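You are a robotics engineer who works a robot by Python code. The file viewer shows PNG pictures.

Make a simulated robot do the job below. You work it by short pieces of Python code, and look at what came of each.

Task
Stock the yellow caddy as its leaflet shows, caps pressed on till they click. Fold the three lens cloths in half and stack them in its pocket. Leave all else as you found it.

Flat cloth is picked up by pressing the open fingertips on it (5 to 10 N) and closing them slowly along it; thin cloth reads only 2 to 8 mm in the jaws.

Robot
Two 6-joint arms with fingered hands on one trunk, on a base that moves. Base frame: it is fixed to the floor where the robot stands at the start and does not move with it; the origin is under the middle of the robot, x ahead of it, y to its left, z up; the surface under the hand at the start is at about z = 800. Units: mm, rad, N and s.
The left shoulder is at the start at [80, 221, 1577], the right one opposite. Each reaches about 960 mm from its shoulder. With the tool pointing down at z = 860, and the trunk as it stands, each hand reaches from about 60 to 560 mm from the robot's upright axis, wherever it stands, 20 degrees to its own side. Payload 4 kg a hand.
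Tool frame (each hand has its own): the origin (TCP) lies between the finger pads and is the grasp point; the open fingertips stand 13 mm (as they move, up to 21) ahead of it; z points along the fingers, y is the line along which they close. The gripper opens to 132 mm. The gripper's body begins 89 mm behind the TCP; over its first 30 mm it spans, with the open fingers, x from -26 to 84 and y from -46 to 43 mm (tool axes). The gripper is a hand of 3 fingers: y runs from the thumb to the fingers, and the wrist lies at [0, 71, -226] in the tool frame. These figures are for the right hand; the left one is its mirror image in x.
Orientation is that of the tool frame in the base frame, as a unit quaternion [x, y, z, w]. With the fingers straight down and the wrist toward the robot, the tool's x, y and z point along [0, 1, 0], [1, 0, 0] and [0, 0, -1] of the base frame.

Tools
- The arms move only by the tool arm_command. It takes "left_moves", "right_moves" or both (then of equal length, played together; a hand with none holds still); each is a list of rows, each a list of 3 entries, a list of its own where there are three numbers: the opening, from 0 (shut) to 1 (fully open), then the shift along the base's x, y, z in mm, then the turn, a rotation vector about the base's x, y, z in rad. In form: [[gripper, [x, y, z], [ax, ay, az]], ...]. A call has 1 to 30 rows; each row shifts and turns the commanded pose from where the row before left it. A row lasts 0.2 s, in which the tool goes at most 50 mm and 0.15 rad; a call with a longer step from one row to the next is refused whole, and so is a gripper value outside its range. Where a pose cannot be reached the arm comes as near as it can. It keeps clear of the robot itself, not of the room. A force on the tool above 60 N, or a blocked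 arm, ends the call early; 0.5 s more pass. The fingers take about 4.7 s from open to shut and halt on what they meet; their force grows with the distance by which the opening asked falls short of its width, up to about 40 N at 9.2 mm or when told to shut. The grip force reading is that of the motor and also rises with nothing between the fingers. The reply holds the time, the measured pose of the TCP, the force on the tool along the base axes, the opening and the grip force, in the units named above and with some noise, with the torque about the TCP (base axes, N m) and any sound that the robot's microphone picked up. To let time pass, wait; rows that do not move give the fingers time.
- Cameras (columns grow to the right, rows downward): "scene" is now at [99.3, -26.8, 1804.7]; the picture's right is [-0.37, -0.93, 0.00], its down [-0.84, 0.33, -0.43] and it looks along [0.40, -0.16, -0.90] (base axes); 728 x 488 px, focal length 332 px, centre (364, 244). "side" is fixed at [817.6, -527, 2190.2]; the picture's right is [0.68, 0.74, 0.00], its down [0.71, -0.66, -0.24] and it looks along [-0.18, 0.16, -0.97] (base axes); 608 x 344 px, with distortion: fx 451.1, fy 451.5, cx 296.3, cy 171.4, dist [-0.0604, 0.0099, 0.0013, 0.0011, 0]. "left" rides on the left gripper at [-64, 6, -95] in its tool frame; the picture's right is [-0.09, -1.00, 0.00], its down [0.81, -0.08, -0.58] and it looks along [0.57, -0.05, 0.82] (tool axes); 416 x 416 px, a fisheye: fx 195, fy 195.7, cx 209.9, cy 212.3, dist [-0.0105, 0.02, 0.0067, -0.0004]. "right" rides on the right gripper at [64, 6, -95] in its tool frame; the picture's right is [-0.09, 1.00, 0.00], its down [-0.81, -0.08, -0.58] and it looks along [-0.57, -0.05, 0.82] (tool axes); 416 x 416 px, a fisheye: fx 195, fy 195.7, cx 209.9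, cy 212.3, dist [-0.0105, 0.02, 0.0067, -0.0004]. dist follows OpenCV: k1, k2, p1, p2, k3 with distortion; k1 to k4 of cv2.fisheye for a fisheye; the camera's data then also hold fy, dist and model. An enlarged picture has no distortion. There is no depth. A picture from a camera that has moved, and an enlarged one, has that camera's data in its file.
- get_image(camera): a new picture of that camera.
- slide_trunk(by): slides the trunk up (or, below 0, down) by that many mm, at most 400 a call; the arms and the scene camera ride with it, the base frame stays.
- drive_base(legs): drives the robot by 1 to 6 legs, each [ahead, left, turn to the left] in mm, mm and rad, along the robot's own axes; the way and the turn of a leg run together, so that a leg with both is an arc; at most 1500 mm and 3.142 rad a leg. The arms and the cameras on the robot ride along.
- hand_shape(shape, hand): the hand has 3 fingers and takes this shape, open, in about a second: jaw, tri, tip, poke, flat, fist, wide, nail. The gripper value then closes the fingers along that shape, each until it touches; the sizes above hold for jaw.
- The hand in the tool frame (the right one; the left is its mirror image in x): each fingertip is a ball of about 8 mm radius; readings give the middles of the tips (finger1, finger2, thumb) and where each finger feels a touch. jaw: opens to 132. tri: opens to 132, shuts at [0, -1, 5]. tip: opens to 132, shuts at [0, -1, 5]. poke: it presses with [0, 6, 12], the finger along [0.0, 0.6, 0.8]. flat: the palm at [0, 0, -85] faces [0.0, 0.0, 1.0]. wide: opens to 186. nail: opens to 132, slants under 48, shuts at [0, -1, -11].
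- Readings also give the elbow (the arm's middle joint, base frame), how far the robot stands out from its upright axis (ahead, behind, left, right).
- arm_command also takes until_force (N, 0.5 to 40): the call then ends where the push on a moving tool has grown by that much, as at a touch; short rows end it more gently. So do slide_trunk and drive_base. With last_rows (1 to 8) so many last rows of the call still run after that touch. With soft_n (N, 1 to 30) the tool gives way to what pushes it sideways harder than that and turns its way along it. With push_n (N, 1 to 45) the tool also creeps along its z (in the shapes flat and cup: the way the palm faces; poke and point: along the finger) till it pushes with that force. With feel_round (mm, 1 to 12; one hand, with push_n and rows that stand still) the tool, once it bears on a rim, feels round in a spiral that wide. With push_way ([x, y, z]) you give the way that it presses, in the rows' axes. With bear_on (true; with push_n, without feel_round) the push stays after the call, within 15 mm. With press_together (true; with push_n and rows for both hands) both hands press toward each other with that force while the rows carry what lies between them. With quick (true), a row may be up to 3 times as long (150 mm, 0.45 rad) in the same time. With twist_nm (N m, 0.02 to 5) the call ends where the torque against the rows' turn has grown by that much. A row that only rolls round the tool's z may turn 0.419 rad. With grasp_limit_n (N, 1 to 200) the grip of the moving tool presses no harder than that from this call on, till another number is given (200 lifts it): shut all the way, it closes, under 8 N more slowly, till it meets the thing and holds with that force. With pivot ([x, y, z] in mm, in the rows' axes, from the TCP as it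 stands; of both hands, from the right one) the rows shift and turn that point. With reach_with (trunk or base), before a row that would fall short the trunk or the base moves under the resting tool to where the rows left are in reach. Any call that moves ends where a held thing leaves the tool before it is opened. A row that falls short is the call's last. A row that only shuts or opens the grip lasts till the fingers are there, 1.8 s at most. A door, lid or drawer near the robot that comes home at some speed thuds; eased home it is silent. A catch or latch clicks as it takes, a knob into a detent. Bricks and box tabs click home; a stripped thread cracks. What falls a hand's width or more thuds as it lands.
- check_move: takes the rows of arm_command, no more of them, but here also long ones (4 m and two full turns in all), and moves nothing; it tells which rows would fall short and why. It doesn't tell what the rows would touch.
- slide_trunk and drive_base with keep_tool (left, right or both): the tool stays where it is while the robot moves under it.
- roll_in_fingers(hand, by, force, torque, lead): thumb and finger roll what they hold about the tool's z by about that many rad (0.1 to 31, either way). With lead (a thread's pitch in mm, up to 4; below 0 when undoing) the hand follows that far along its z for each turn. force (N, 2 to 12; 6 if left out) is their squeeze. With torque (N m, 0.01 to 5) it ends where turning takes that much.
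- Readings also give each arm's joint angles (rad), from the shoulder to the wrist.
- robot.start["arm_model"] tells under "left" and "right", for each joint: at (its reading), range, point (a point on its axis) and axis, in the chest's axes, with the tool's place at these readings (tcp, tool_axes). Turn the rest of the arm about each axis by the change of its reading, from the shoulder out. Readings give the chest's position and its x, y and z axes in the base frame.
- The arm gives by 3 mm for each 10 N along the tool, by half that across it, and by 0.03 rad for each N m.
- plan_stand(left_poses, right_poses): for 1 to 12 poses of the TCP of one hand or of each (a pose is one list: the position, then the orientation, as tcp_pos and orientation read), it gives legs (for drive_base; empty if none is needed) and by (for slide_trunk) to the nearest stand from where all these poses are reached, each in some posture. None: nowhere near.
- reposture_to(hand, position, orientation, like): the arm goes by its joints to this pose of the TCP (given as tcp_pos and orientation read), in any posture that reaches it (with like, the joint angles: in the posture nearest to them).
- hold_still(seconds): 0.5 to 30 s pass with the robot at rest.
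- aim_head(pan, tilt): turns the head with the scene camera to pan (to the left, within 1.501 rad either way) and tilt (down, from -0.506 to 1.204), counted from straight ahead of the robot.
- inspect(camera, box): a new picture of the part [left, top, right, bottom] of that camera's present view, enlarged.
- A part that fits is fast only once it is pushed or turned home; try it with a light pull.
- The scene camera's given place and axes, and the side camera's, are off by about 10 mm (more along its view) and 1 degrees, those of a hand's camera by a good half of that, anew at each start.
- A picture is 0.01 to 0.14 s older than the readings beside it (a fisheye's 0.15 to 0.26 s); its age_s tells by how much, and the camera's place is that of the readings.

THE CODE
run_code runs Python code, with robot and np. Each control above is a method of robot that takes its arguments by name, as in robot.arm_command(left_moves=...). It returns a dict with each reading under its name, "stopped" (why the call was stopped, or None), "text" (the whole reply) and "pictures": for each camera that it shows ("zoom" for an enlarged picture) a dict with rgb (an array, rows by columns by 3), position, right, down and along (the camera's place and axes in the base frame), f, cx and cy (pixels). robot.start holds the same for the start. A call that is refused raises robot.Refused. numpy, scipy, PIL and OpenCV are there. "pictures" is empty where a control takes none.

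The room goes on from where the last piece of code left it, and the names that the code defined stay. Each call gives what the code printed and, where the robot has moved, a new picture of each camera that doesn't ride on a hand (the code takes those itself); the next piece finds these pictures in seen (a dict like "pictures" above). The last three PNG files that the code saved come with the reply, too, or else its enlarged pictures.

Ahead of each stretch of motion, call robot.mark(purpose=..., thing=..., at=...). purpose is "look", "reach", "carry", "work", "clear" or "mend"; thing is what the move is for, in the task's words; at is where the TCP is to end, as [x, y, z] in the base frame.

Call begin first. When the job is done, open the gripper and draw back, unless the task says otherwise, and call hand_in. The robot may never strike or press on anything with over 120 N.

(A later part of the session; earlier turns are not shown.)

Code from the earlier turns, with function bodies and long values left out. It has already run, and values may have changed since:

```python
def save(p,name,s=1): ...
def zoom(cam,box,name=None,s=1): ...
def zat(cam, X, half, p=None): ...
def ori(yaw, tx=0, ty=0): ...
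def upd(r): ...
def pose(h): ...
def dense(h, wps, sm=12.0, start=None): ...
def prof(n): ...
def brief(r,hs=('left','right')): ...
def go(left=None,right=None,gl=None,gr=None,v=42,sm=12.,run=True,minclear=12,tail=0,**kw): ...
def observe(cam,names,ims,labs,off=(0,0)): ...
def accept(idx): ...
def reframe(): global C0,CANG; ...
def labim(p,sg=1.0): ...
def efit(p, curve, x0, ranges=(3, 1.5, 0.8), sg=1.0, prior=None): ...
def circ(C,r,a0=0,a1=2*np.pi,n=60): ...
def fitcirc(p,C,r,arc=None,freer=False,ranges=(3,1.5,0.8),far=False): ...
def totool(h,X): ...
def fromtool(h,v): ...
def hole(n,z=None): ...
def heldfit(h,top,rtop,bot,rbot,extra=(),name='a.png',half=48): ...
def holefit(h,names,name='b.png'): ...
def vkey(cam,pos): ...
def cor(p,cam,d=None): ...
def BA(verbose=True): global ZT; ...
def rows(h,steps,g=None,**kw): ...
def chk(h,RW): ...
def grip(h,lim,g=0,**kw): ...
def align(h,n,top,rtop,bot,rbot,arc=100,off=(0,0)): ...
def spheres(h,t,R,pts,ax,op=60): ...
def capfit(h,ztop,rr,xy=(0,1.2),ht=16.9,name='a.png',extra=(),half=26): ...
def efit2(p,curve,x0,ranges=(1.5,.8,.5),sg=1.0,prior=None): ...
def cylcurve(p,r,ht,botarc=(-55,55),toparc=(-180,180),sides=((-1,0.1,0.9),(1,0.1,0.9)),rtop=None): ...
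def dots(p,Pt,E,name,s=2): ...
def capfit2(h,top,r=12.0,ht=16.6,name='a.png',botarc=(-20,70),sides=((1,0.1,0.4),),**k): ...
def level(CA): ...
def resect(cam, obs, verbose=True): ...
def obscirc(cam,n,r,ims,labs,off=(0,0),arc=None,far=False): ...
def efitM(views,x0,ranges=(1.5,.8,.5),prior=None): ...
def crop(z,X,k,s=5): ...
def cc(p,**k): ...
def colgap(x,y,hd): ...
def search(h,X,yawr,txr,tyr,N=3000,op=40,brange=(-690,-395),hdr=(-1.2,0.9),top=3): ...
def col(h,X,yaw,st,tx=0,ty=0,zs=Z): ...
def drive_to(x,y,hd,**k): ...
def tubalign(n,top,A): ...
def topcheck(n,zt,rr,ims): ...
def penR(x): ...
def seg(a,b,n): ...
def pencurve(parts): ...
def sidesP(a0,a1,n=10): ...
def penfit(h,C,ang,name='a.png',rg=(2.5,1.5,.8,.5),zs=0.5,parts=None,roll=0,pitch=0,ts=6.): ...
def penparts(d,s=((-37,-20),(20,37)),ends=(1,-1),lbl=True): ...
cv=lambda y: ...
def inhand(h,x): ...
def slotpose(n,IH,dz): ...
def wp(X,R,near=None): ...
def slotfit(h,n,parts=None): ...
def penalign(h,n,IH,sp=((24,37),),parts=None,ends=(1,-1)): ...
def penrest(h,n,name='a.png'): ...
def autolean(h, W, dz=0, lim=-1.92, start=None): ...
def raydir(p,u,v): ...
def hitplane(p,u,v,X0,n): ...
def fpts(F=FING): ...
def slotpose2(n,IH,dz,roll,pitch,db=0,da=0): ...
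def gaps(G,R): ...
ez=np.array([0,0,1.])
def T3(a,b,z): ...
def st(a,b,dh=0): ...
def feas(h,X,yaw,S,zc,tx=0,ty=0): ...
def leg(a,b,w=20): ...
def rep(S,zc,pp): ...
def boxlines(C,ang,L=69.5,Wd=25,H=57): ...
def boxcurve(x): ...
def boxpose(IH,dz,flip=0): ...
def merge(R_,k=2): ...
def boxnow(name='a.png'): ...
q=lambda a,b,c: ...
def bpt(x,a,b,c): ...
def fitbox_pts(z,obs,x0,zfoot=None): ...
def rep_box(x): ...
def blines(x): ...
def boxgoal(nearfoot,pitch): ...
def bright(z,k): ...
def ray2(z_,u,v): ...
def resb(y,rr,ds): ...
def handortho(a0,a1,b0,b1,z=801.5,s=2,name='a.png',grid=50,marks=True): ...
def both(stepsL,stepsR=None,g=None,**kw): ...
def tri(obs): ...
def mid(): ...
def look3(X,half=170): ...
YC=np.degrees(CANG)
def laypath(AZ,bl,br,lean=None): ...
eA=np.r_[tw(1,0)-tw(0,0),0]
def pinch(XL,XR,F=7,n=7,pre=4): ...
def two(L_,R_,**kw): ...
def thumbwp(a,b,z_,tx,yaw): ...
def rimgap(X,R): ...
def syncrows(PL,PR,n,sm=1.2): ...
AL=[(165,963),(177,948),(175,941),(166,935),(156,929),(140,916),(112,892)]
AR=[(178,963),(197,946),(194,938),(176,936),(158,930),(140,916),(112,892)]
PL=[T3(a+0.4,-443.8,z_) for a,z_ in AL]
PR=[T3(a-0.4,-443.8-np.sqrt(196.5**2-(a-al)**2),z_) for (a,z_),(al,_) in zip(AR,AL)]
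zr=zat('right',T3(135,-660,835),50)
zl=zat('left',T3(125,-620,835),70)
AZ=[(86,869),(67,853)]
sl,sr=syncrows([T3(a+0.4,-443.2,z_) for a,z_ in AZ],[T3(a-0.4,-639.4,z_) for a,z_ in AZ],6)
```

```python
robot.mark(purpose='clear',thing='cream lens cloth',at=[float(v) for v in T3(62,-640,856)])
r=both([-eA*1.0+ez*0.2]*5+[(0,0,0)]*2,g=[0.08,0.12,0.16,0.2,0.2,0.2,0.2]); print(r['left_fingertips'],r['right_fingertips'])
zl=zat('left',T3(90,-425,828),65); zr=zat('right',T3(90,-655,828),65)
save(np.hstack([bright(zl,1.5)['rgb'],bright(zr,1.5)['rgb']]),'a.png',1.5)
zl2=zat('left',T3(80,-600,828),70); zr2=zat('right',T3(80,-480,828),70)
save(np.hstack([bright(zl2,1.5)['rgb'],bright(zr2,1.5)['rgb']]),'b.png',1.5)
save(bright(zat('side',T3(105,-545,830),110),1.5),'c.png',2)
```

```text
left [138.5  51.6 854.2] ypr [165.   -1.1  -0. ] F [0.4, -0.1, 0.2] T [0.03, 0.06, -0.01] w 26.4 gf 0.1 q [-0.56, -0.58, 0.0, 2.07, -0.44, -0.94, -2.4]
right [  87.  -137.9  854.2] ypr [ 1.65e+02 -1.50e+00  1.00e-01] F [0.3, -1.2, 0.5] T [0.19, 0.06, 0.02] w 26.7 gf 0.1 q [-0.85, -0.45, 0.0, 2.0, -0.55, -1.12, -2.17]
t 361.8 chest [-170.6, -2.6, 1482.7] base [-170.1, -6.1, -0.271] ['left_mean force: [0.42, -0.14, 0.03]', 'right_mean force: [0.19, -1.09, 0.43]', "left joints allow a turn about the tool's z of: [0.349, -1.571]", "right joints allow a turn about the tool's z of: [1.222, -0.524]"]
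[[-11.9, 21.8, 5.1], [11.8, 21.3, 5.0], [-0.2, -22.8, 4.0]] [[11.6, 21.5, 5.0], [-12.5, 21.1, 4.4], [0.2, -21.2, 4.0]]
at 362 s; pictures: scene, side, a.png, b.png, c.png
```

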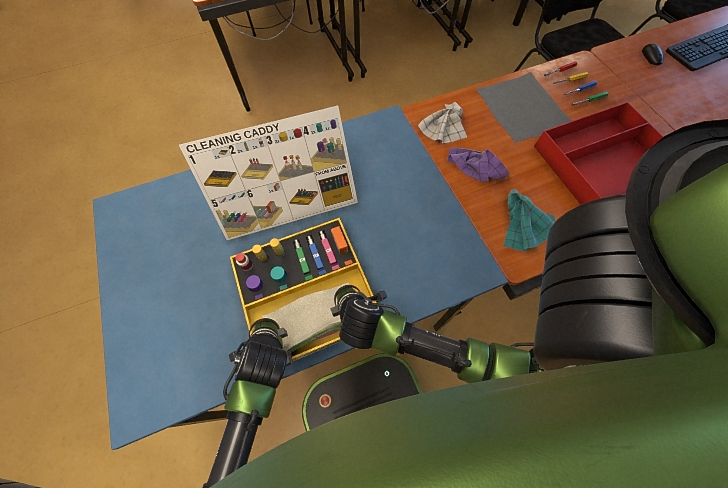

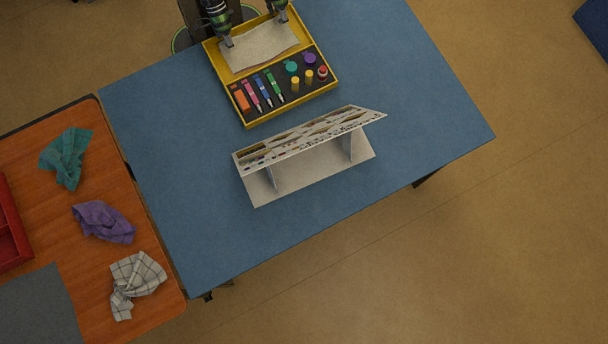

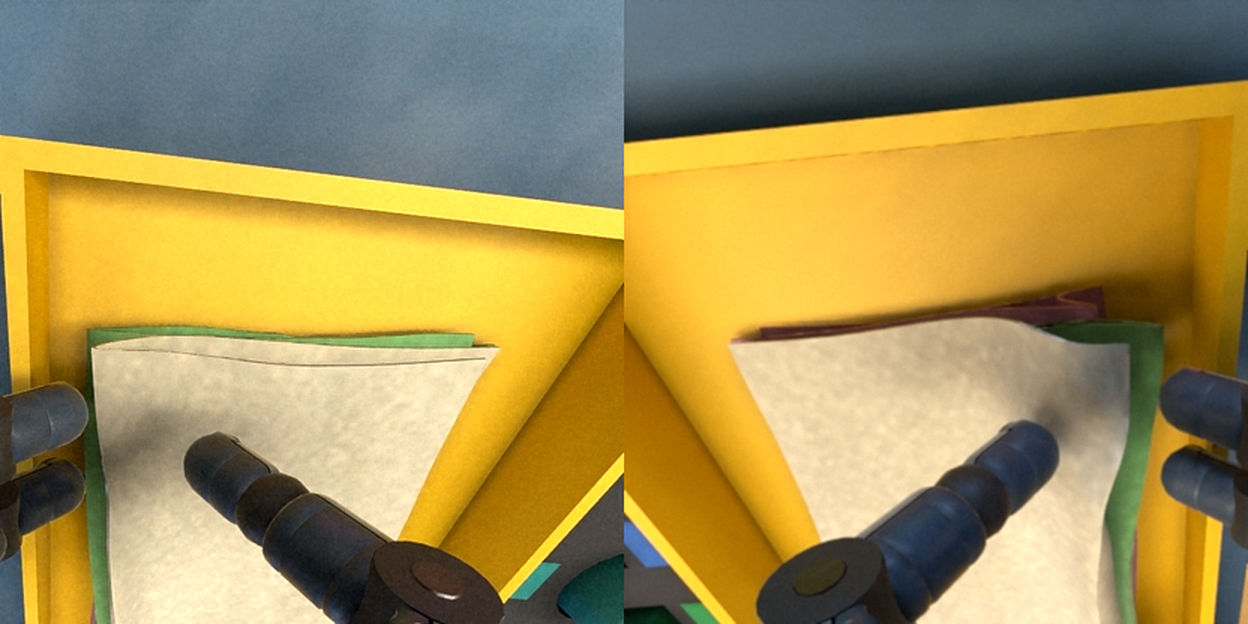

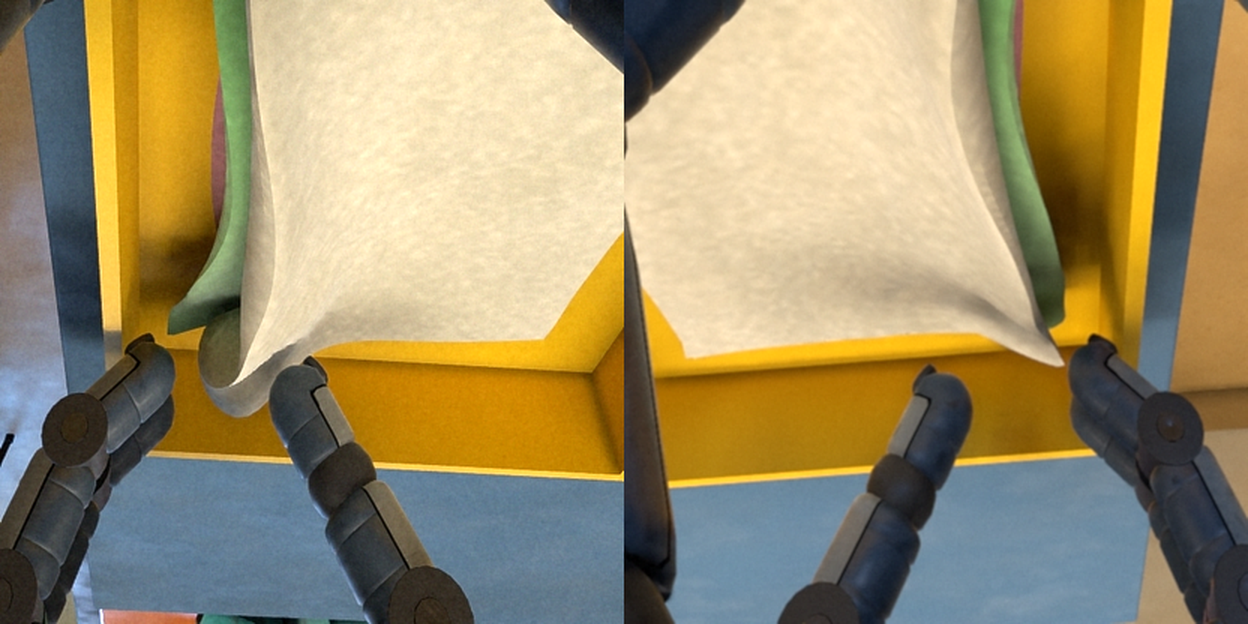

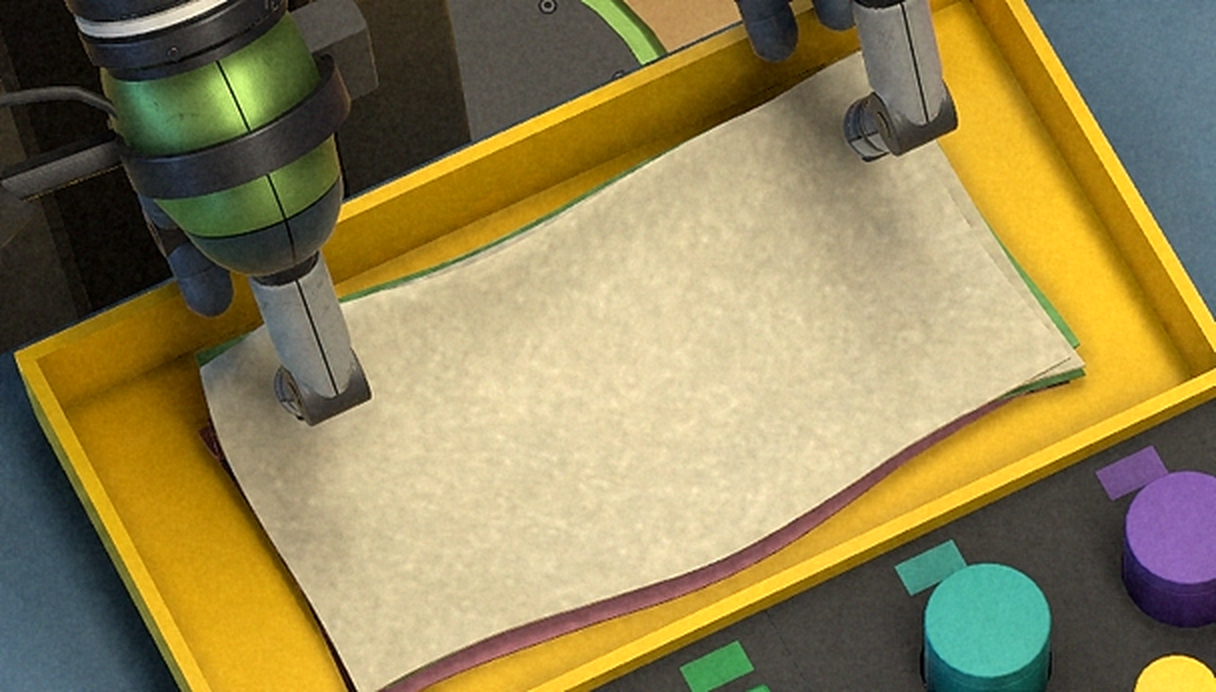

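```python
PT=[(77,854,-14),(67,849,-28),(63,838,-35)]
Wl=[thumbwp(a,-443.2,z_,tx,YC-180) for a,z_,tx in PT]; Wr=[thumbwp(a,b,z_,tx,YC+180) for (a,z_,tx),b in zip(PT,(-641,-643,-643.5))]
Dd=dense('right',Wr,5)[0]; print(min(round(rimgap(d[:3],ori(*d[3:])),1) for d in Dd[::6]), rimgap(Dd[-1,:3]-ez*10,ori(*Dd[-1,3:])))
robot.mark(purpose='work',thing='cream lens cloth',at=[float(v) for v in Wr[-1][0]-ez*9])
r=go(left=Wl,right=Wr,v=30,sm=5)
r=both([(0,0,-3.5),(0,0,-3),(0,0,-2),(0,0,-1.5),(0,0,0),(0,0,0)],until_force=3)
look3(T3(105,-545,830))
```

```text
5.4 4.934526193903366
left rows 10 unreached [] clear 303 sph 20 j6min -1.51 j4min 1.86 qend [-0.32 -0.27  0.    1.86 -0.03 -1.51 -2.82]
right rows 10 unreached [] clear 289 sph 20 j6min -1.52 j4min 1.79 qend [-0.53 -0.2   0.    1.79 -0.04 -1.52 -2.62]
check: every row is in reach
left fingertips at the last pose, as now bent (base frame): [[108.0, 72.0, 862.0], [102.0, 48.0, 862.0], [140.0, 51.0, 838.0]]
right fingertips at the last pose, as now bent (base frame): [[50.0, -145.0, 862.0], [56.0, -122.0, 862.0], [87.0, -143.0, 838.0]]
left [124.9  54.7 854.4] ypr [ 1.648e+02 -3.500e+01  1.000e-01] F [1.3, 0.3, 0.7] T [-0.09, 0.06, 0.1] w 26.4 gf 0.1 q [-0.32, -0.28, 0.0, 1.87, -0.03, -1.5, -2.82]
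right [  72.6 -138.8  853.8] ypr [164.6 -35.   -0. ] F [3.7, 0.2, 1.7] T [-0.04, 0.4, 0.06] w 26.7 gf 0.1 q [-0.53, -0.2, 0.0, 1.8, -0.04, -1.52, -2.61]
t 364.2 chest [-169.5, -2.9, 1482.7] base [-170.1, -6.1, -0.271] ["left joints allow a turn about the tool's z of: [0.175, -1.047]", "right joints allow a turn about the tool's z of: [0.873, -0.349]"]
left [124.6  54.8 844.3] ypr [ 1.648e+02 -3.510e+01  1.000e-01] F [1.0, 0.1, 0.7] T [-0.08, 0.03, 0.07] w 26.4 gf 0.0 q [-0.32, -0.28, 0.0, 1.84, -0.03, -1.48, -2.82]
right [  72.8 -138.7  844. ] ypr [164.6 -35.   -0. ] F [3.1, 0.9, 1.4] T [-0.11, 0.36, 0.08] w 26.7 gf 0.0 q [-0.53, -0.2, 0.0, 1.77, -0.04, -1.49, -2.61]
t 365.6 chest [-169.8, -2.8, 1482.7] base [-170.1, -6.1, -0.271] ['left_mean force: [1.12, -0.04, 0.59]', 'right_mean force: [3.02, 0.83, 1.5]', "left joints allow a turn about the tool's z of: [0.175, -1.047]", "right joints allow a turn about the tool's z of: [1.047, -0.349]"]
at 366 s; pictures: scene, side, a.png, b.png, c.png
```

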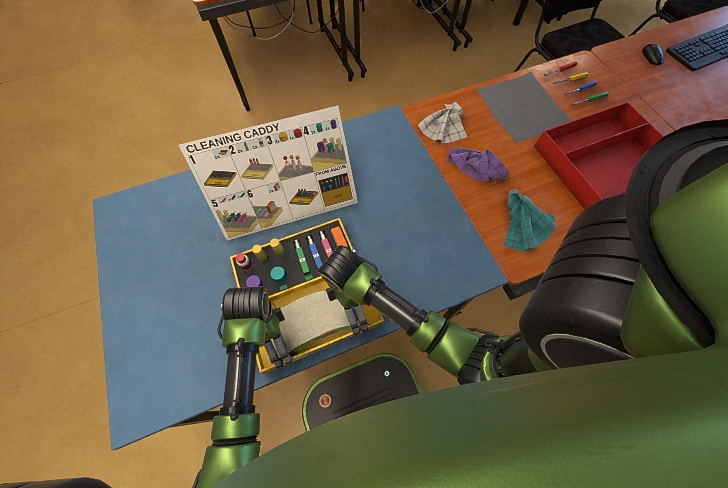

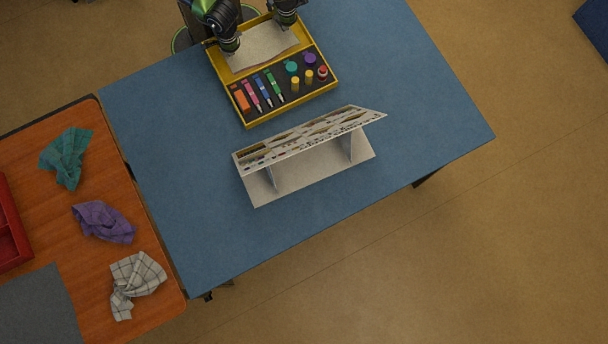

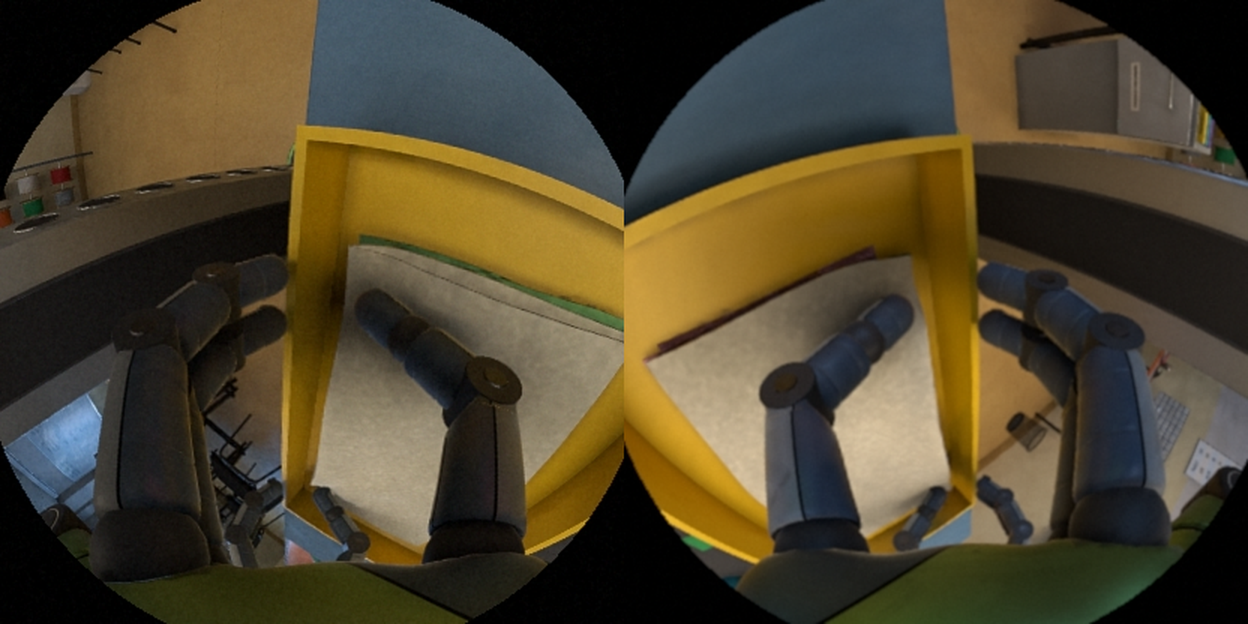

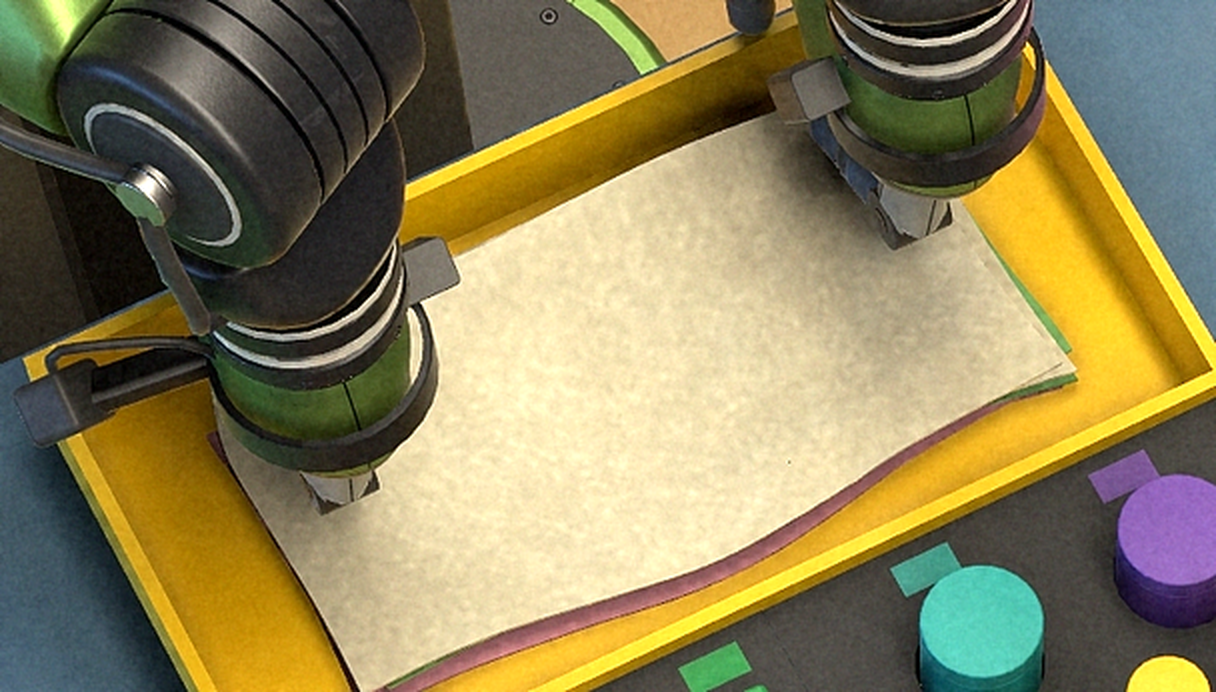

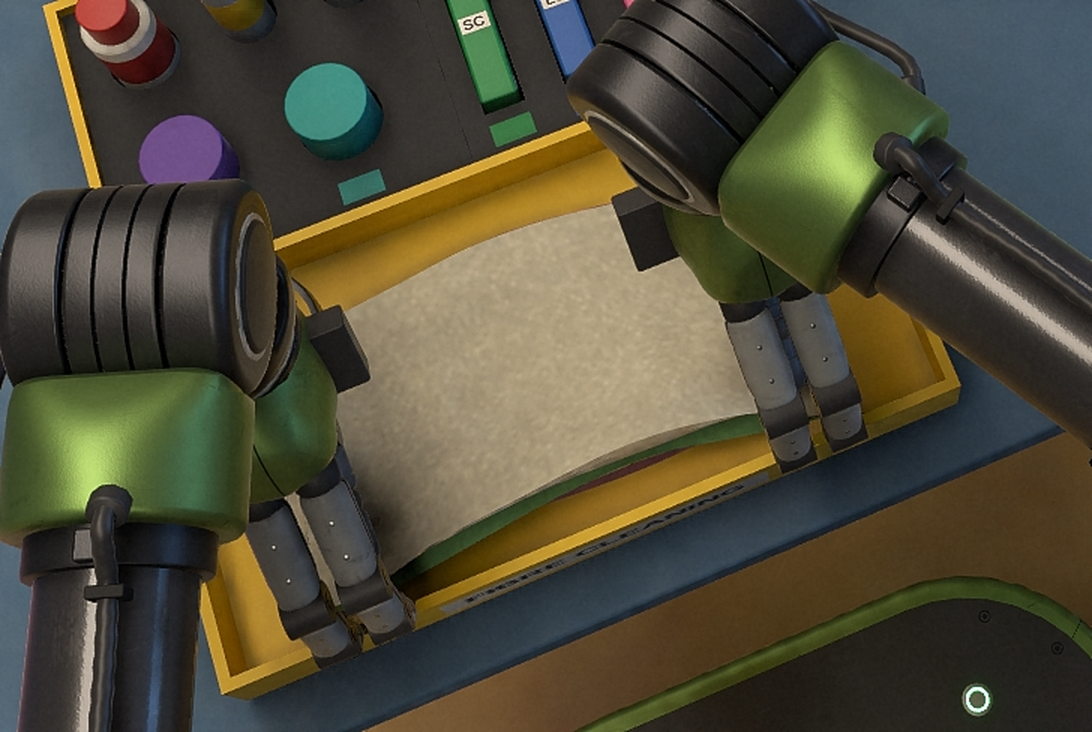

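```python
tl,Rl=pose('left'); tr,Rr=pose('right')
Wl=[(tl+ez*32,YC-180,-30,0),(T3(105,-345,925),YC-165,-5,0)]
Wr=[(tr+ez*32,YC+180,-30,0),(T3(105,-750,925),YC+178,-5,0)]
robot.mark(purpose='clear',thing='cream lens cloth',at=[float(v) for v in T3(105,-750,925)])
RW=go(left=Wl,right=Wr,gl=lambda u:0.2+0.35*max(0,u*1.5-0.5),gr=lambda u:0.2+0.35*max(0,u*1.5-0.5),v=30,sm=8,tail=2,run=False)
```

```text
left rows 10 unreached [] clear 289 sph 16 j6min -1.49 j4min 1.86 qend [-0.01 -0.49  0.    2.23 -0.17 -1.16 -2.84]
right rows 10 unreached [] clear 261 sph 16 j6min -1.51 j4min 1.79 qend [-0.24 -0.47  0.    2.22 -0.17 -1.16 -2.85]
check: every row is in reach
left fingertips at the last pose, as now bent (base frame): [[184.0, 147.0, 921.0], [184.0, 123.0, 921.0], [227.0, 134.0, 919.0]]
right fingertips at the last pose, as now bent (base frame): [[76.0, -261.0, 922.0], [83.0, -238.0, 922.0], [120.0, -263.0, 919.0]]
at 366 s; pictures: scene, side
```

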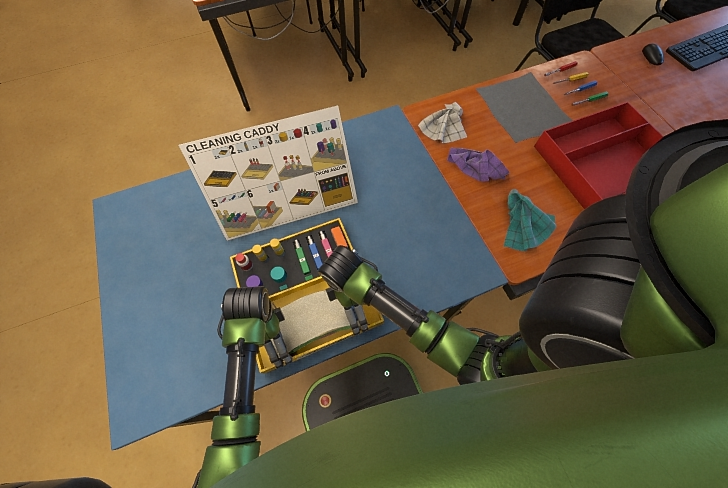

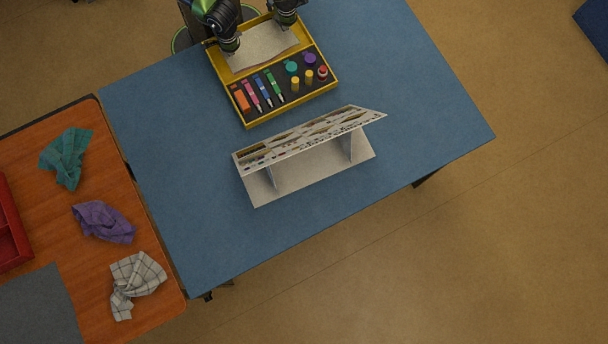

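```python
r=go(left=Wl,right=Wr,gl=lambda u:0.2+0.35*max(0,u*1.5-0.5),gr=lambda u:0.2+0.35*max(0,u*1.5-0.5),v=30,sm=8,tail=2)
zl=zat('left',T3(105,-420,822),80); zr=zat('right',T3(105,-662,822),80)
save(np.hstack([bright(zl,1.5)['rgb'],bright(zr,1.5)['rgb']]),'a.png',1.6)
zc=zat('scene',T3(115,-545,820),125); save(zc,'b.png',1.6)
zs_=zat('side',T3(110,-545,825),110); save(bright(zs_,1.5),'c.png',2)
```

```text
left rows 10 unreached [] clear 289 sph 16 j6min -1.49 j4min 1.86 qend [-0.01 -0.49  0.    2.23 -0.17 -1.16 -2.84]
right rows 10 unreached [] clear 261 sph 16 j6min -1.51 j4min 1.79 qend [-0.24 -0.47  0.    2.22 -0.17 -1.16 -2.85]
check: every row is in reach
left fingertips at the last pose, as now bent (base frame): [[184.0, 147.0, 921.0], [184.0, 123.0, 921.0], [227.0, 134.0, 919.0]]
right fingertips at the last pose, as now bent (base frame): [[76.0, -261.0, 922.0], [83.0, -238.0, 922.0], [120.0, -263.0, 919.0]]
left [205.  134.5 925.3] ypr [179.8  -4.9  -0.2] F [0.2, -0.7, -0.1] T [0.1, 0.01, 0.01] w 71.6 gf 0.1 q [-0.01, -0.5, 0.0, 2.24, -0.18, -1.15, -2.84]
right [  99.9 -256.1  925.2] ypr [162.9  -5.1   0.2] F [0.4, -0.4, 0.1] T [0.05, 0.08, -0.01] w 71.6 gf 0.1 q [-0.26, -0.48, 0.0, 2.23, -0.18, -1.17, -2.84]
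t 368.2 chest [-170.6, -2.8, 1482.7] base [-170.1, -6.1, -0.271] ['left_mean force: [0.36, -0.4, 0.13]', 'right_mean force: [0.88, -0.54, 0.6]', "left joints allow a turn about the tool's z of: [0.0, -1.396]", "right joints allow a turn about the tool's z of: [1.396, 0.0]"]
at 368 s; pictures: scene, side, a.png, b.png, c.png
```

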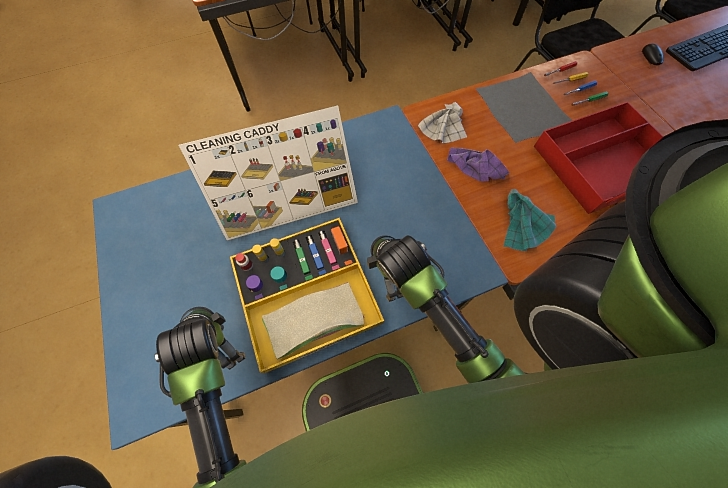

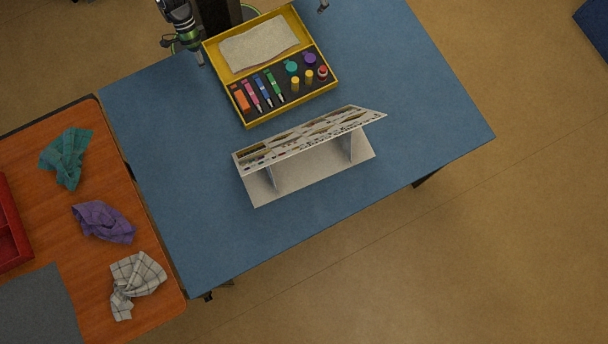

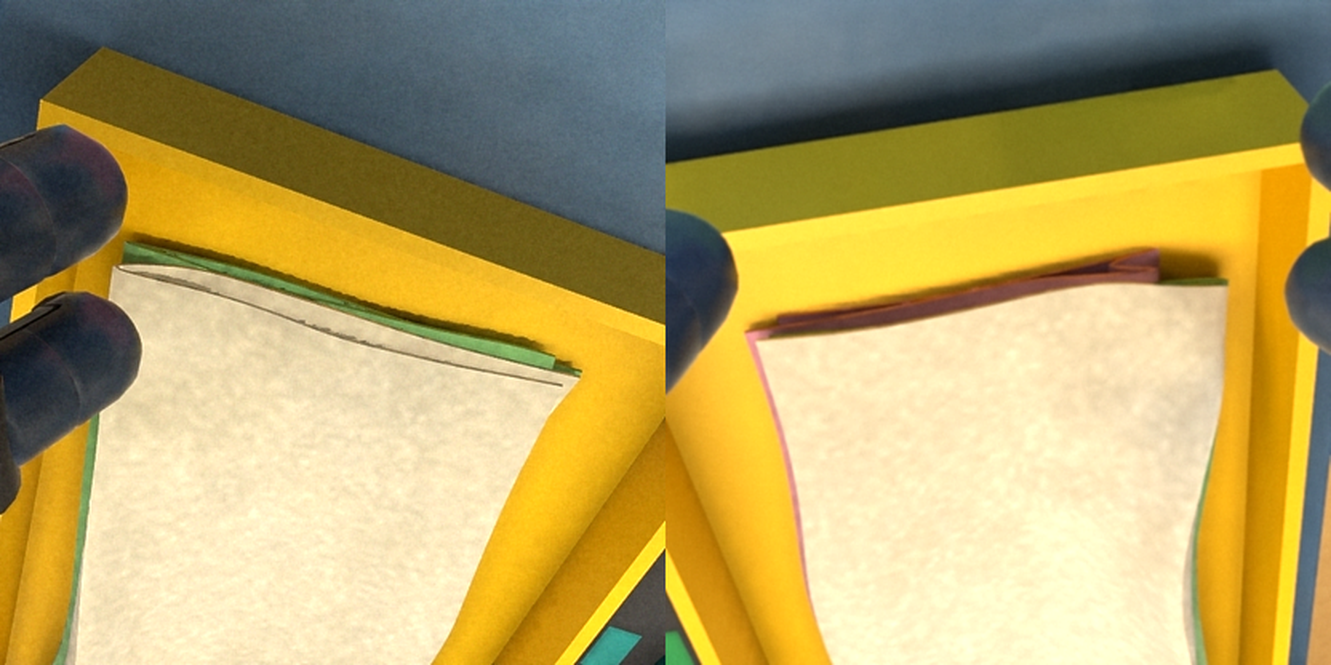

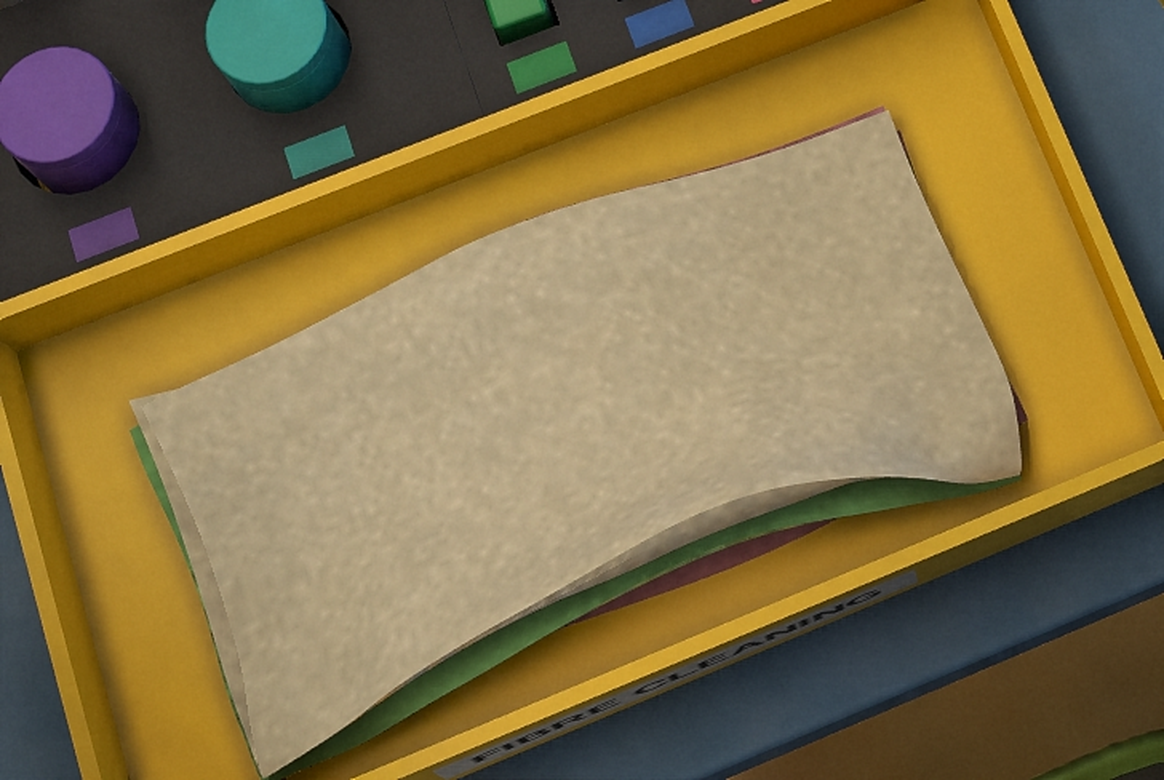

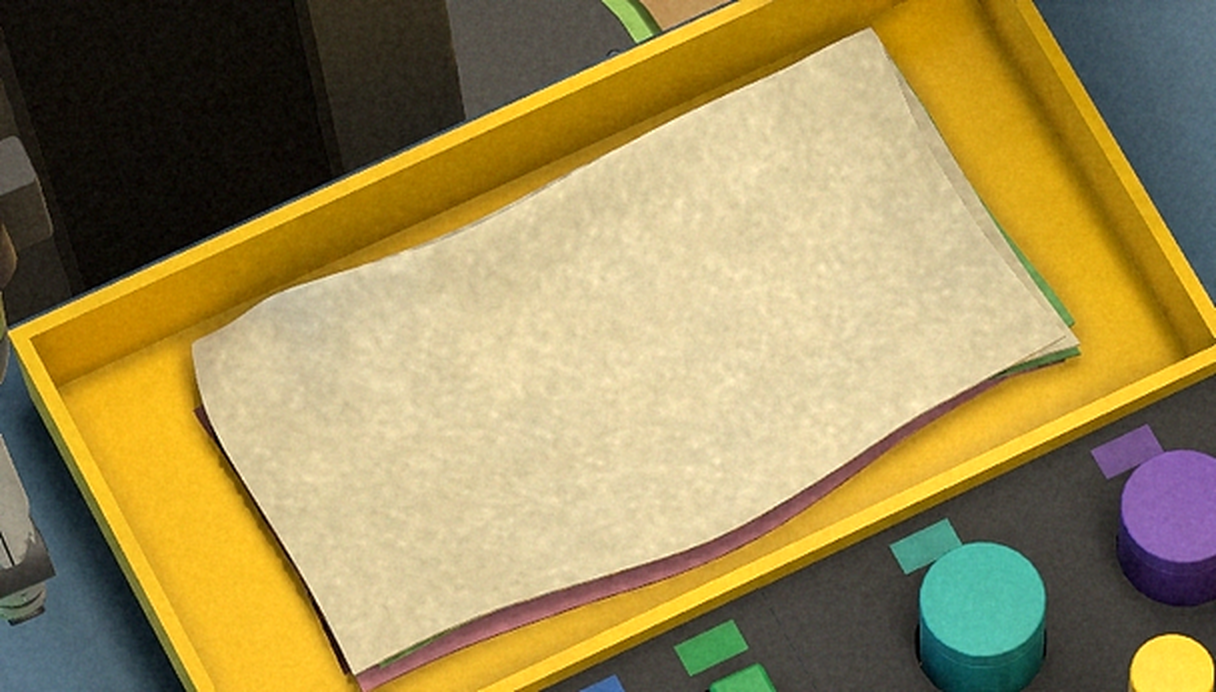

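```python
save(bright(zoom('scene',[172,100,372,245]),1.3),'a.png',1.9)
save(bright(zat('side',T3(290,-545,850),75),1.6),'b.png',2)
save(bright(zat('scene',T3(290,-545,850),120),1.3),'c.png',1.6)
print('fold ends',tri([(zs_,192/2,345/2),(zr,(1226-666)/1.6,286/1.6)]),tri([(zs_,872/2,28/2),(zl,113/1.6,267/1.6)]))
print('free corners',tri([(zs_,350/2,677/2),(zr,(755-666)/1.6,341/1.6)]),tri([(zs_,1078/2,345/2),(zl,580/1.6,377/1.6)]))
```

```text
fold ends (array([  44. , -661.4,  819.7]), [np.float64(0.7), np.float64(1.1)]) (array([  44.1, -421.5,  823.3]), [np.float64(0.1), np.float64(0.2)])
free corners (array([ 167.9, -667.5,  818.8]), [np.float64(0.2), np.float64(0.3)]) (array([ 169.6, -413. ,  814. ]), [np.float64(1.8), np.float64(2.6)])
at 368 s; pictures: a.png, b.png, c.png
```

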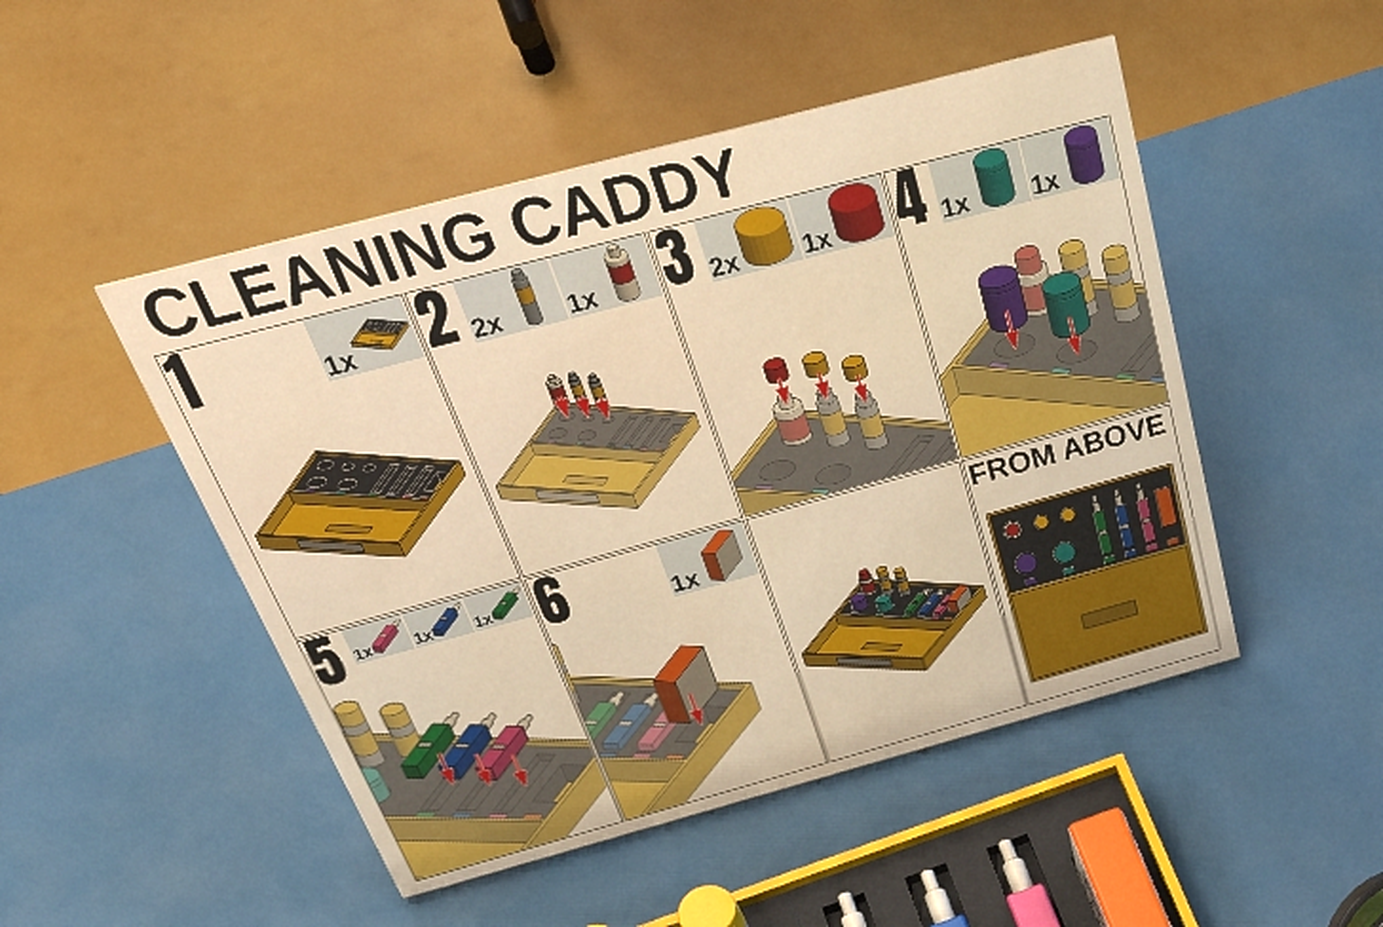

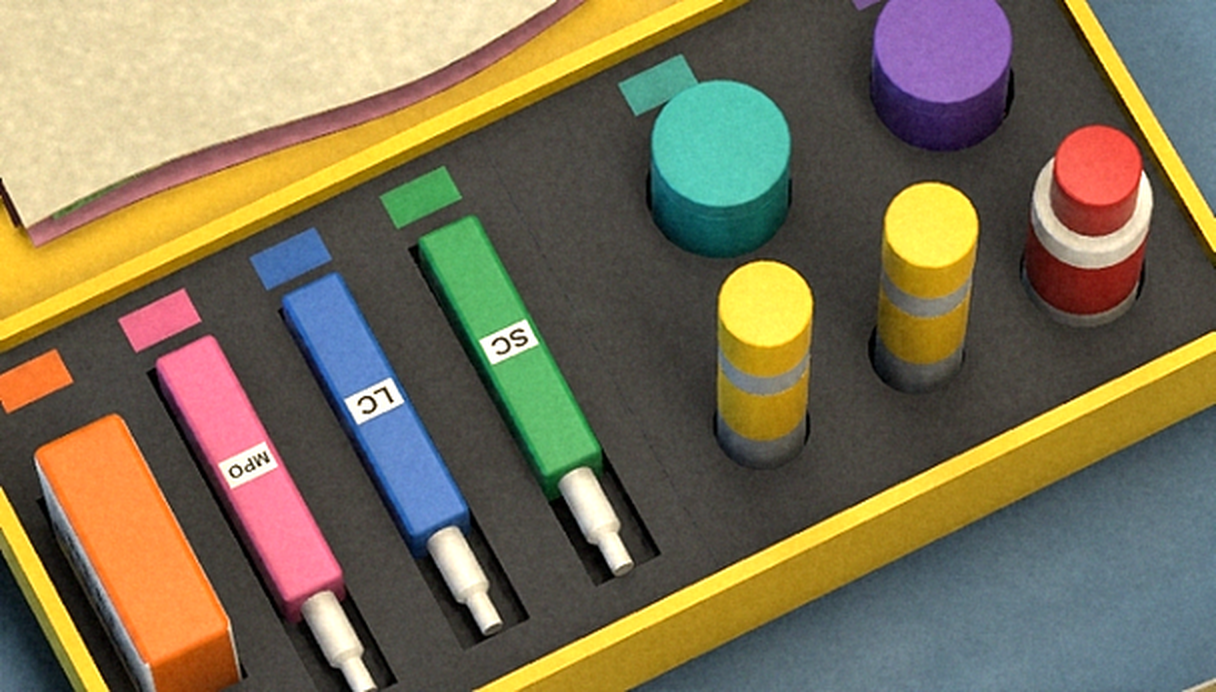

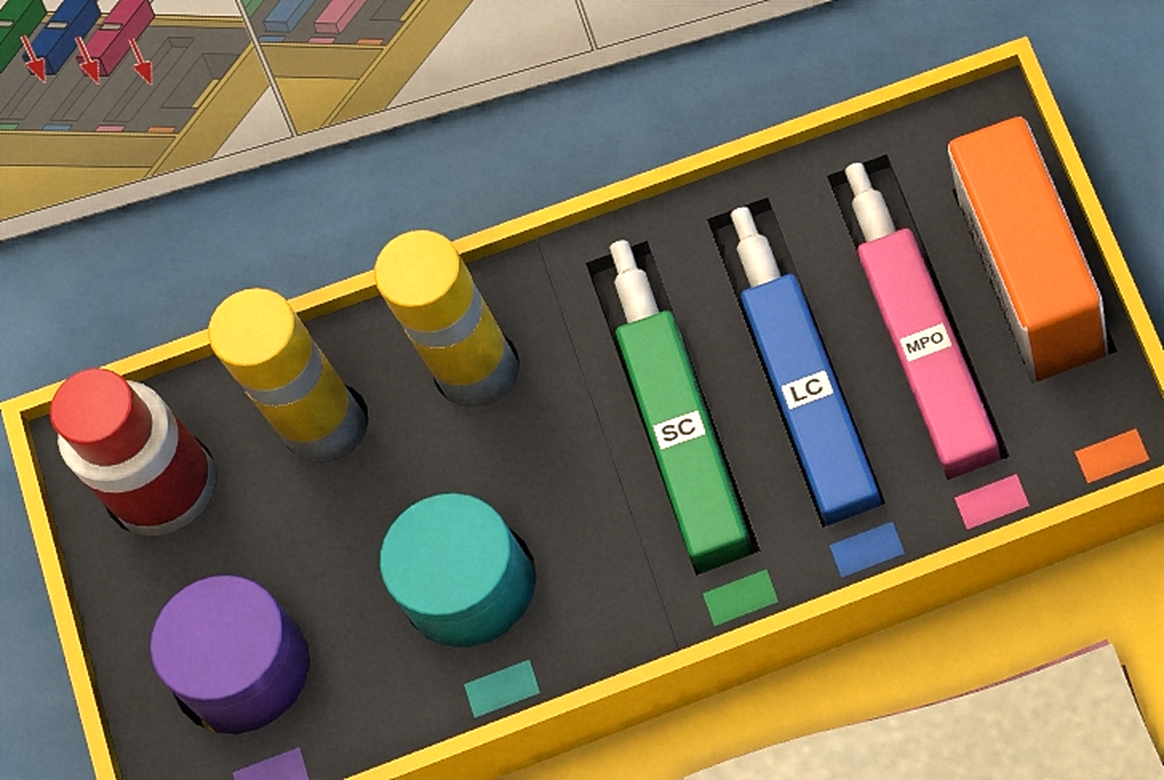

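```python
robot.mark(purpose='clear',thing='yellow caddy',at=[float(v) for v in pose('right')[0]+ez*93])
r=upd(robot.slide_trunk(by=93)); brief(r)
save(bright(zat('scene',T3(205,-545,830),230),1.2),'a.png',1.6)
```

```text
left [ 205.7  134.6 1017.5] ypr [179.8  -4.9  -0.2] F [0.7, -0.3, -0.6] T [0.05, 0.08, 0.02] w 71.9 gf 0.1 q [-0.01, -0.5, 0.0, 2.24, -0.18, -1.15, -2.84]
right [  99.4 -256.  1017.6] ypr [162.9  -5.1   0.4] F [0.4, -0.9, 0.6] T [0.15, 0.08, 0.0] w 71.6 gf 0.0 q [-0.26, -0.48, 0.0, 2.23, -0.18, -1.16, -2.84]
t 369.9 chest [-170.6, -2.8, 1575.9] base [-170.1, -6.1, -0.271] []
at 370 s; pictures: scene, side, a.png
```

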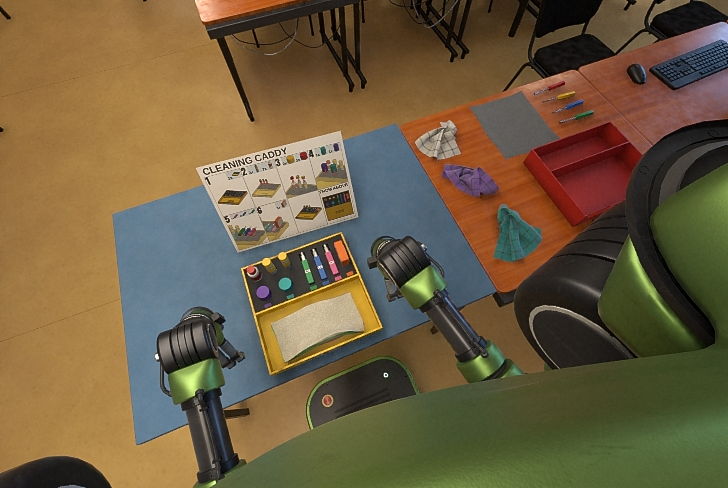

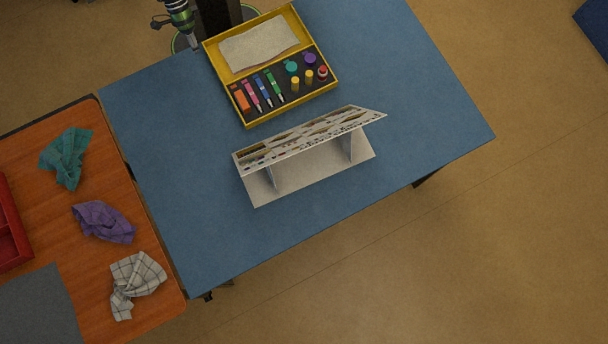

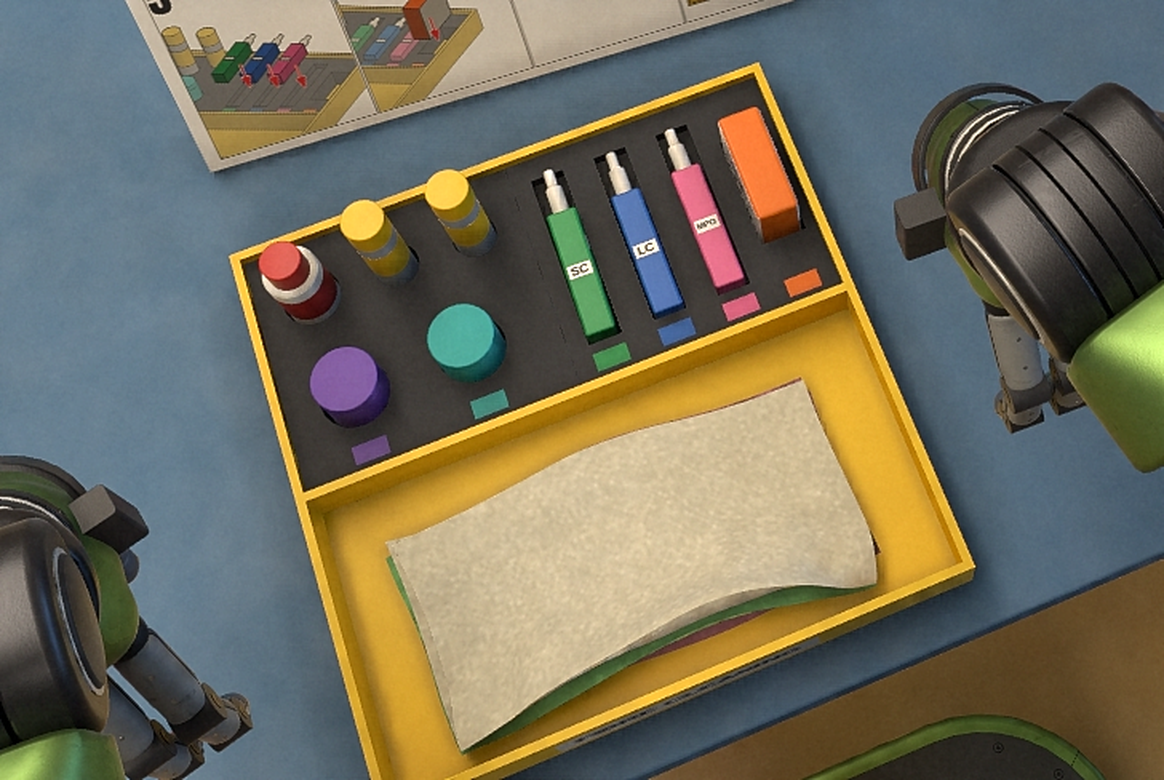

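Request:
hand_in()

```text
Handed in.
```

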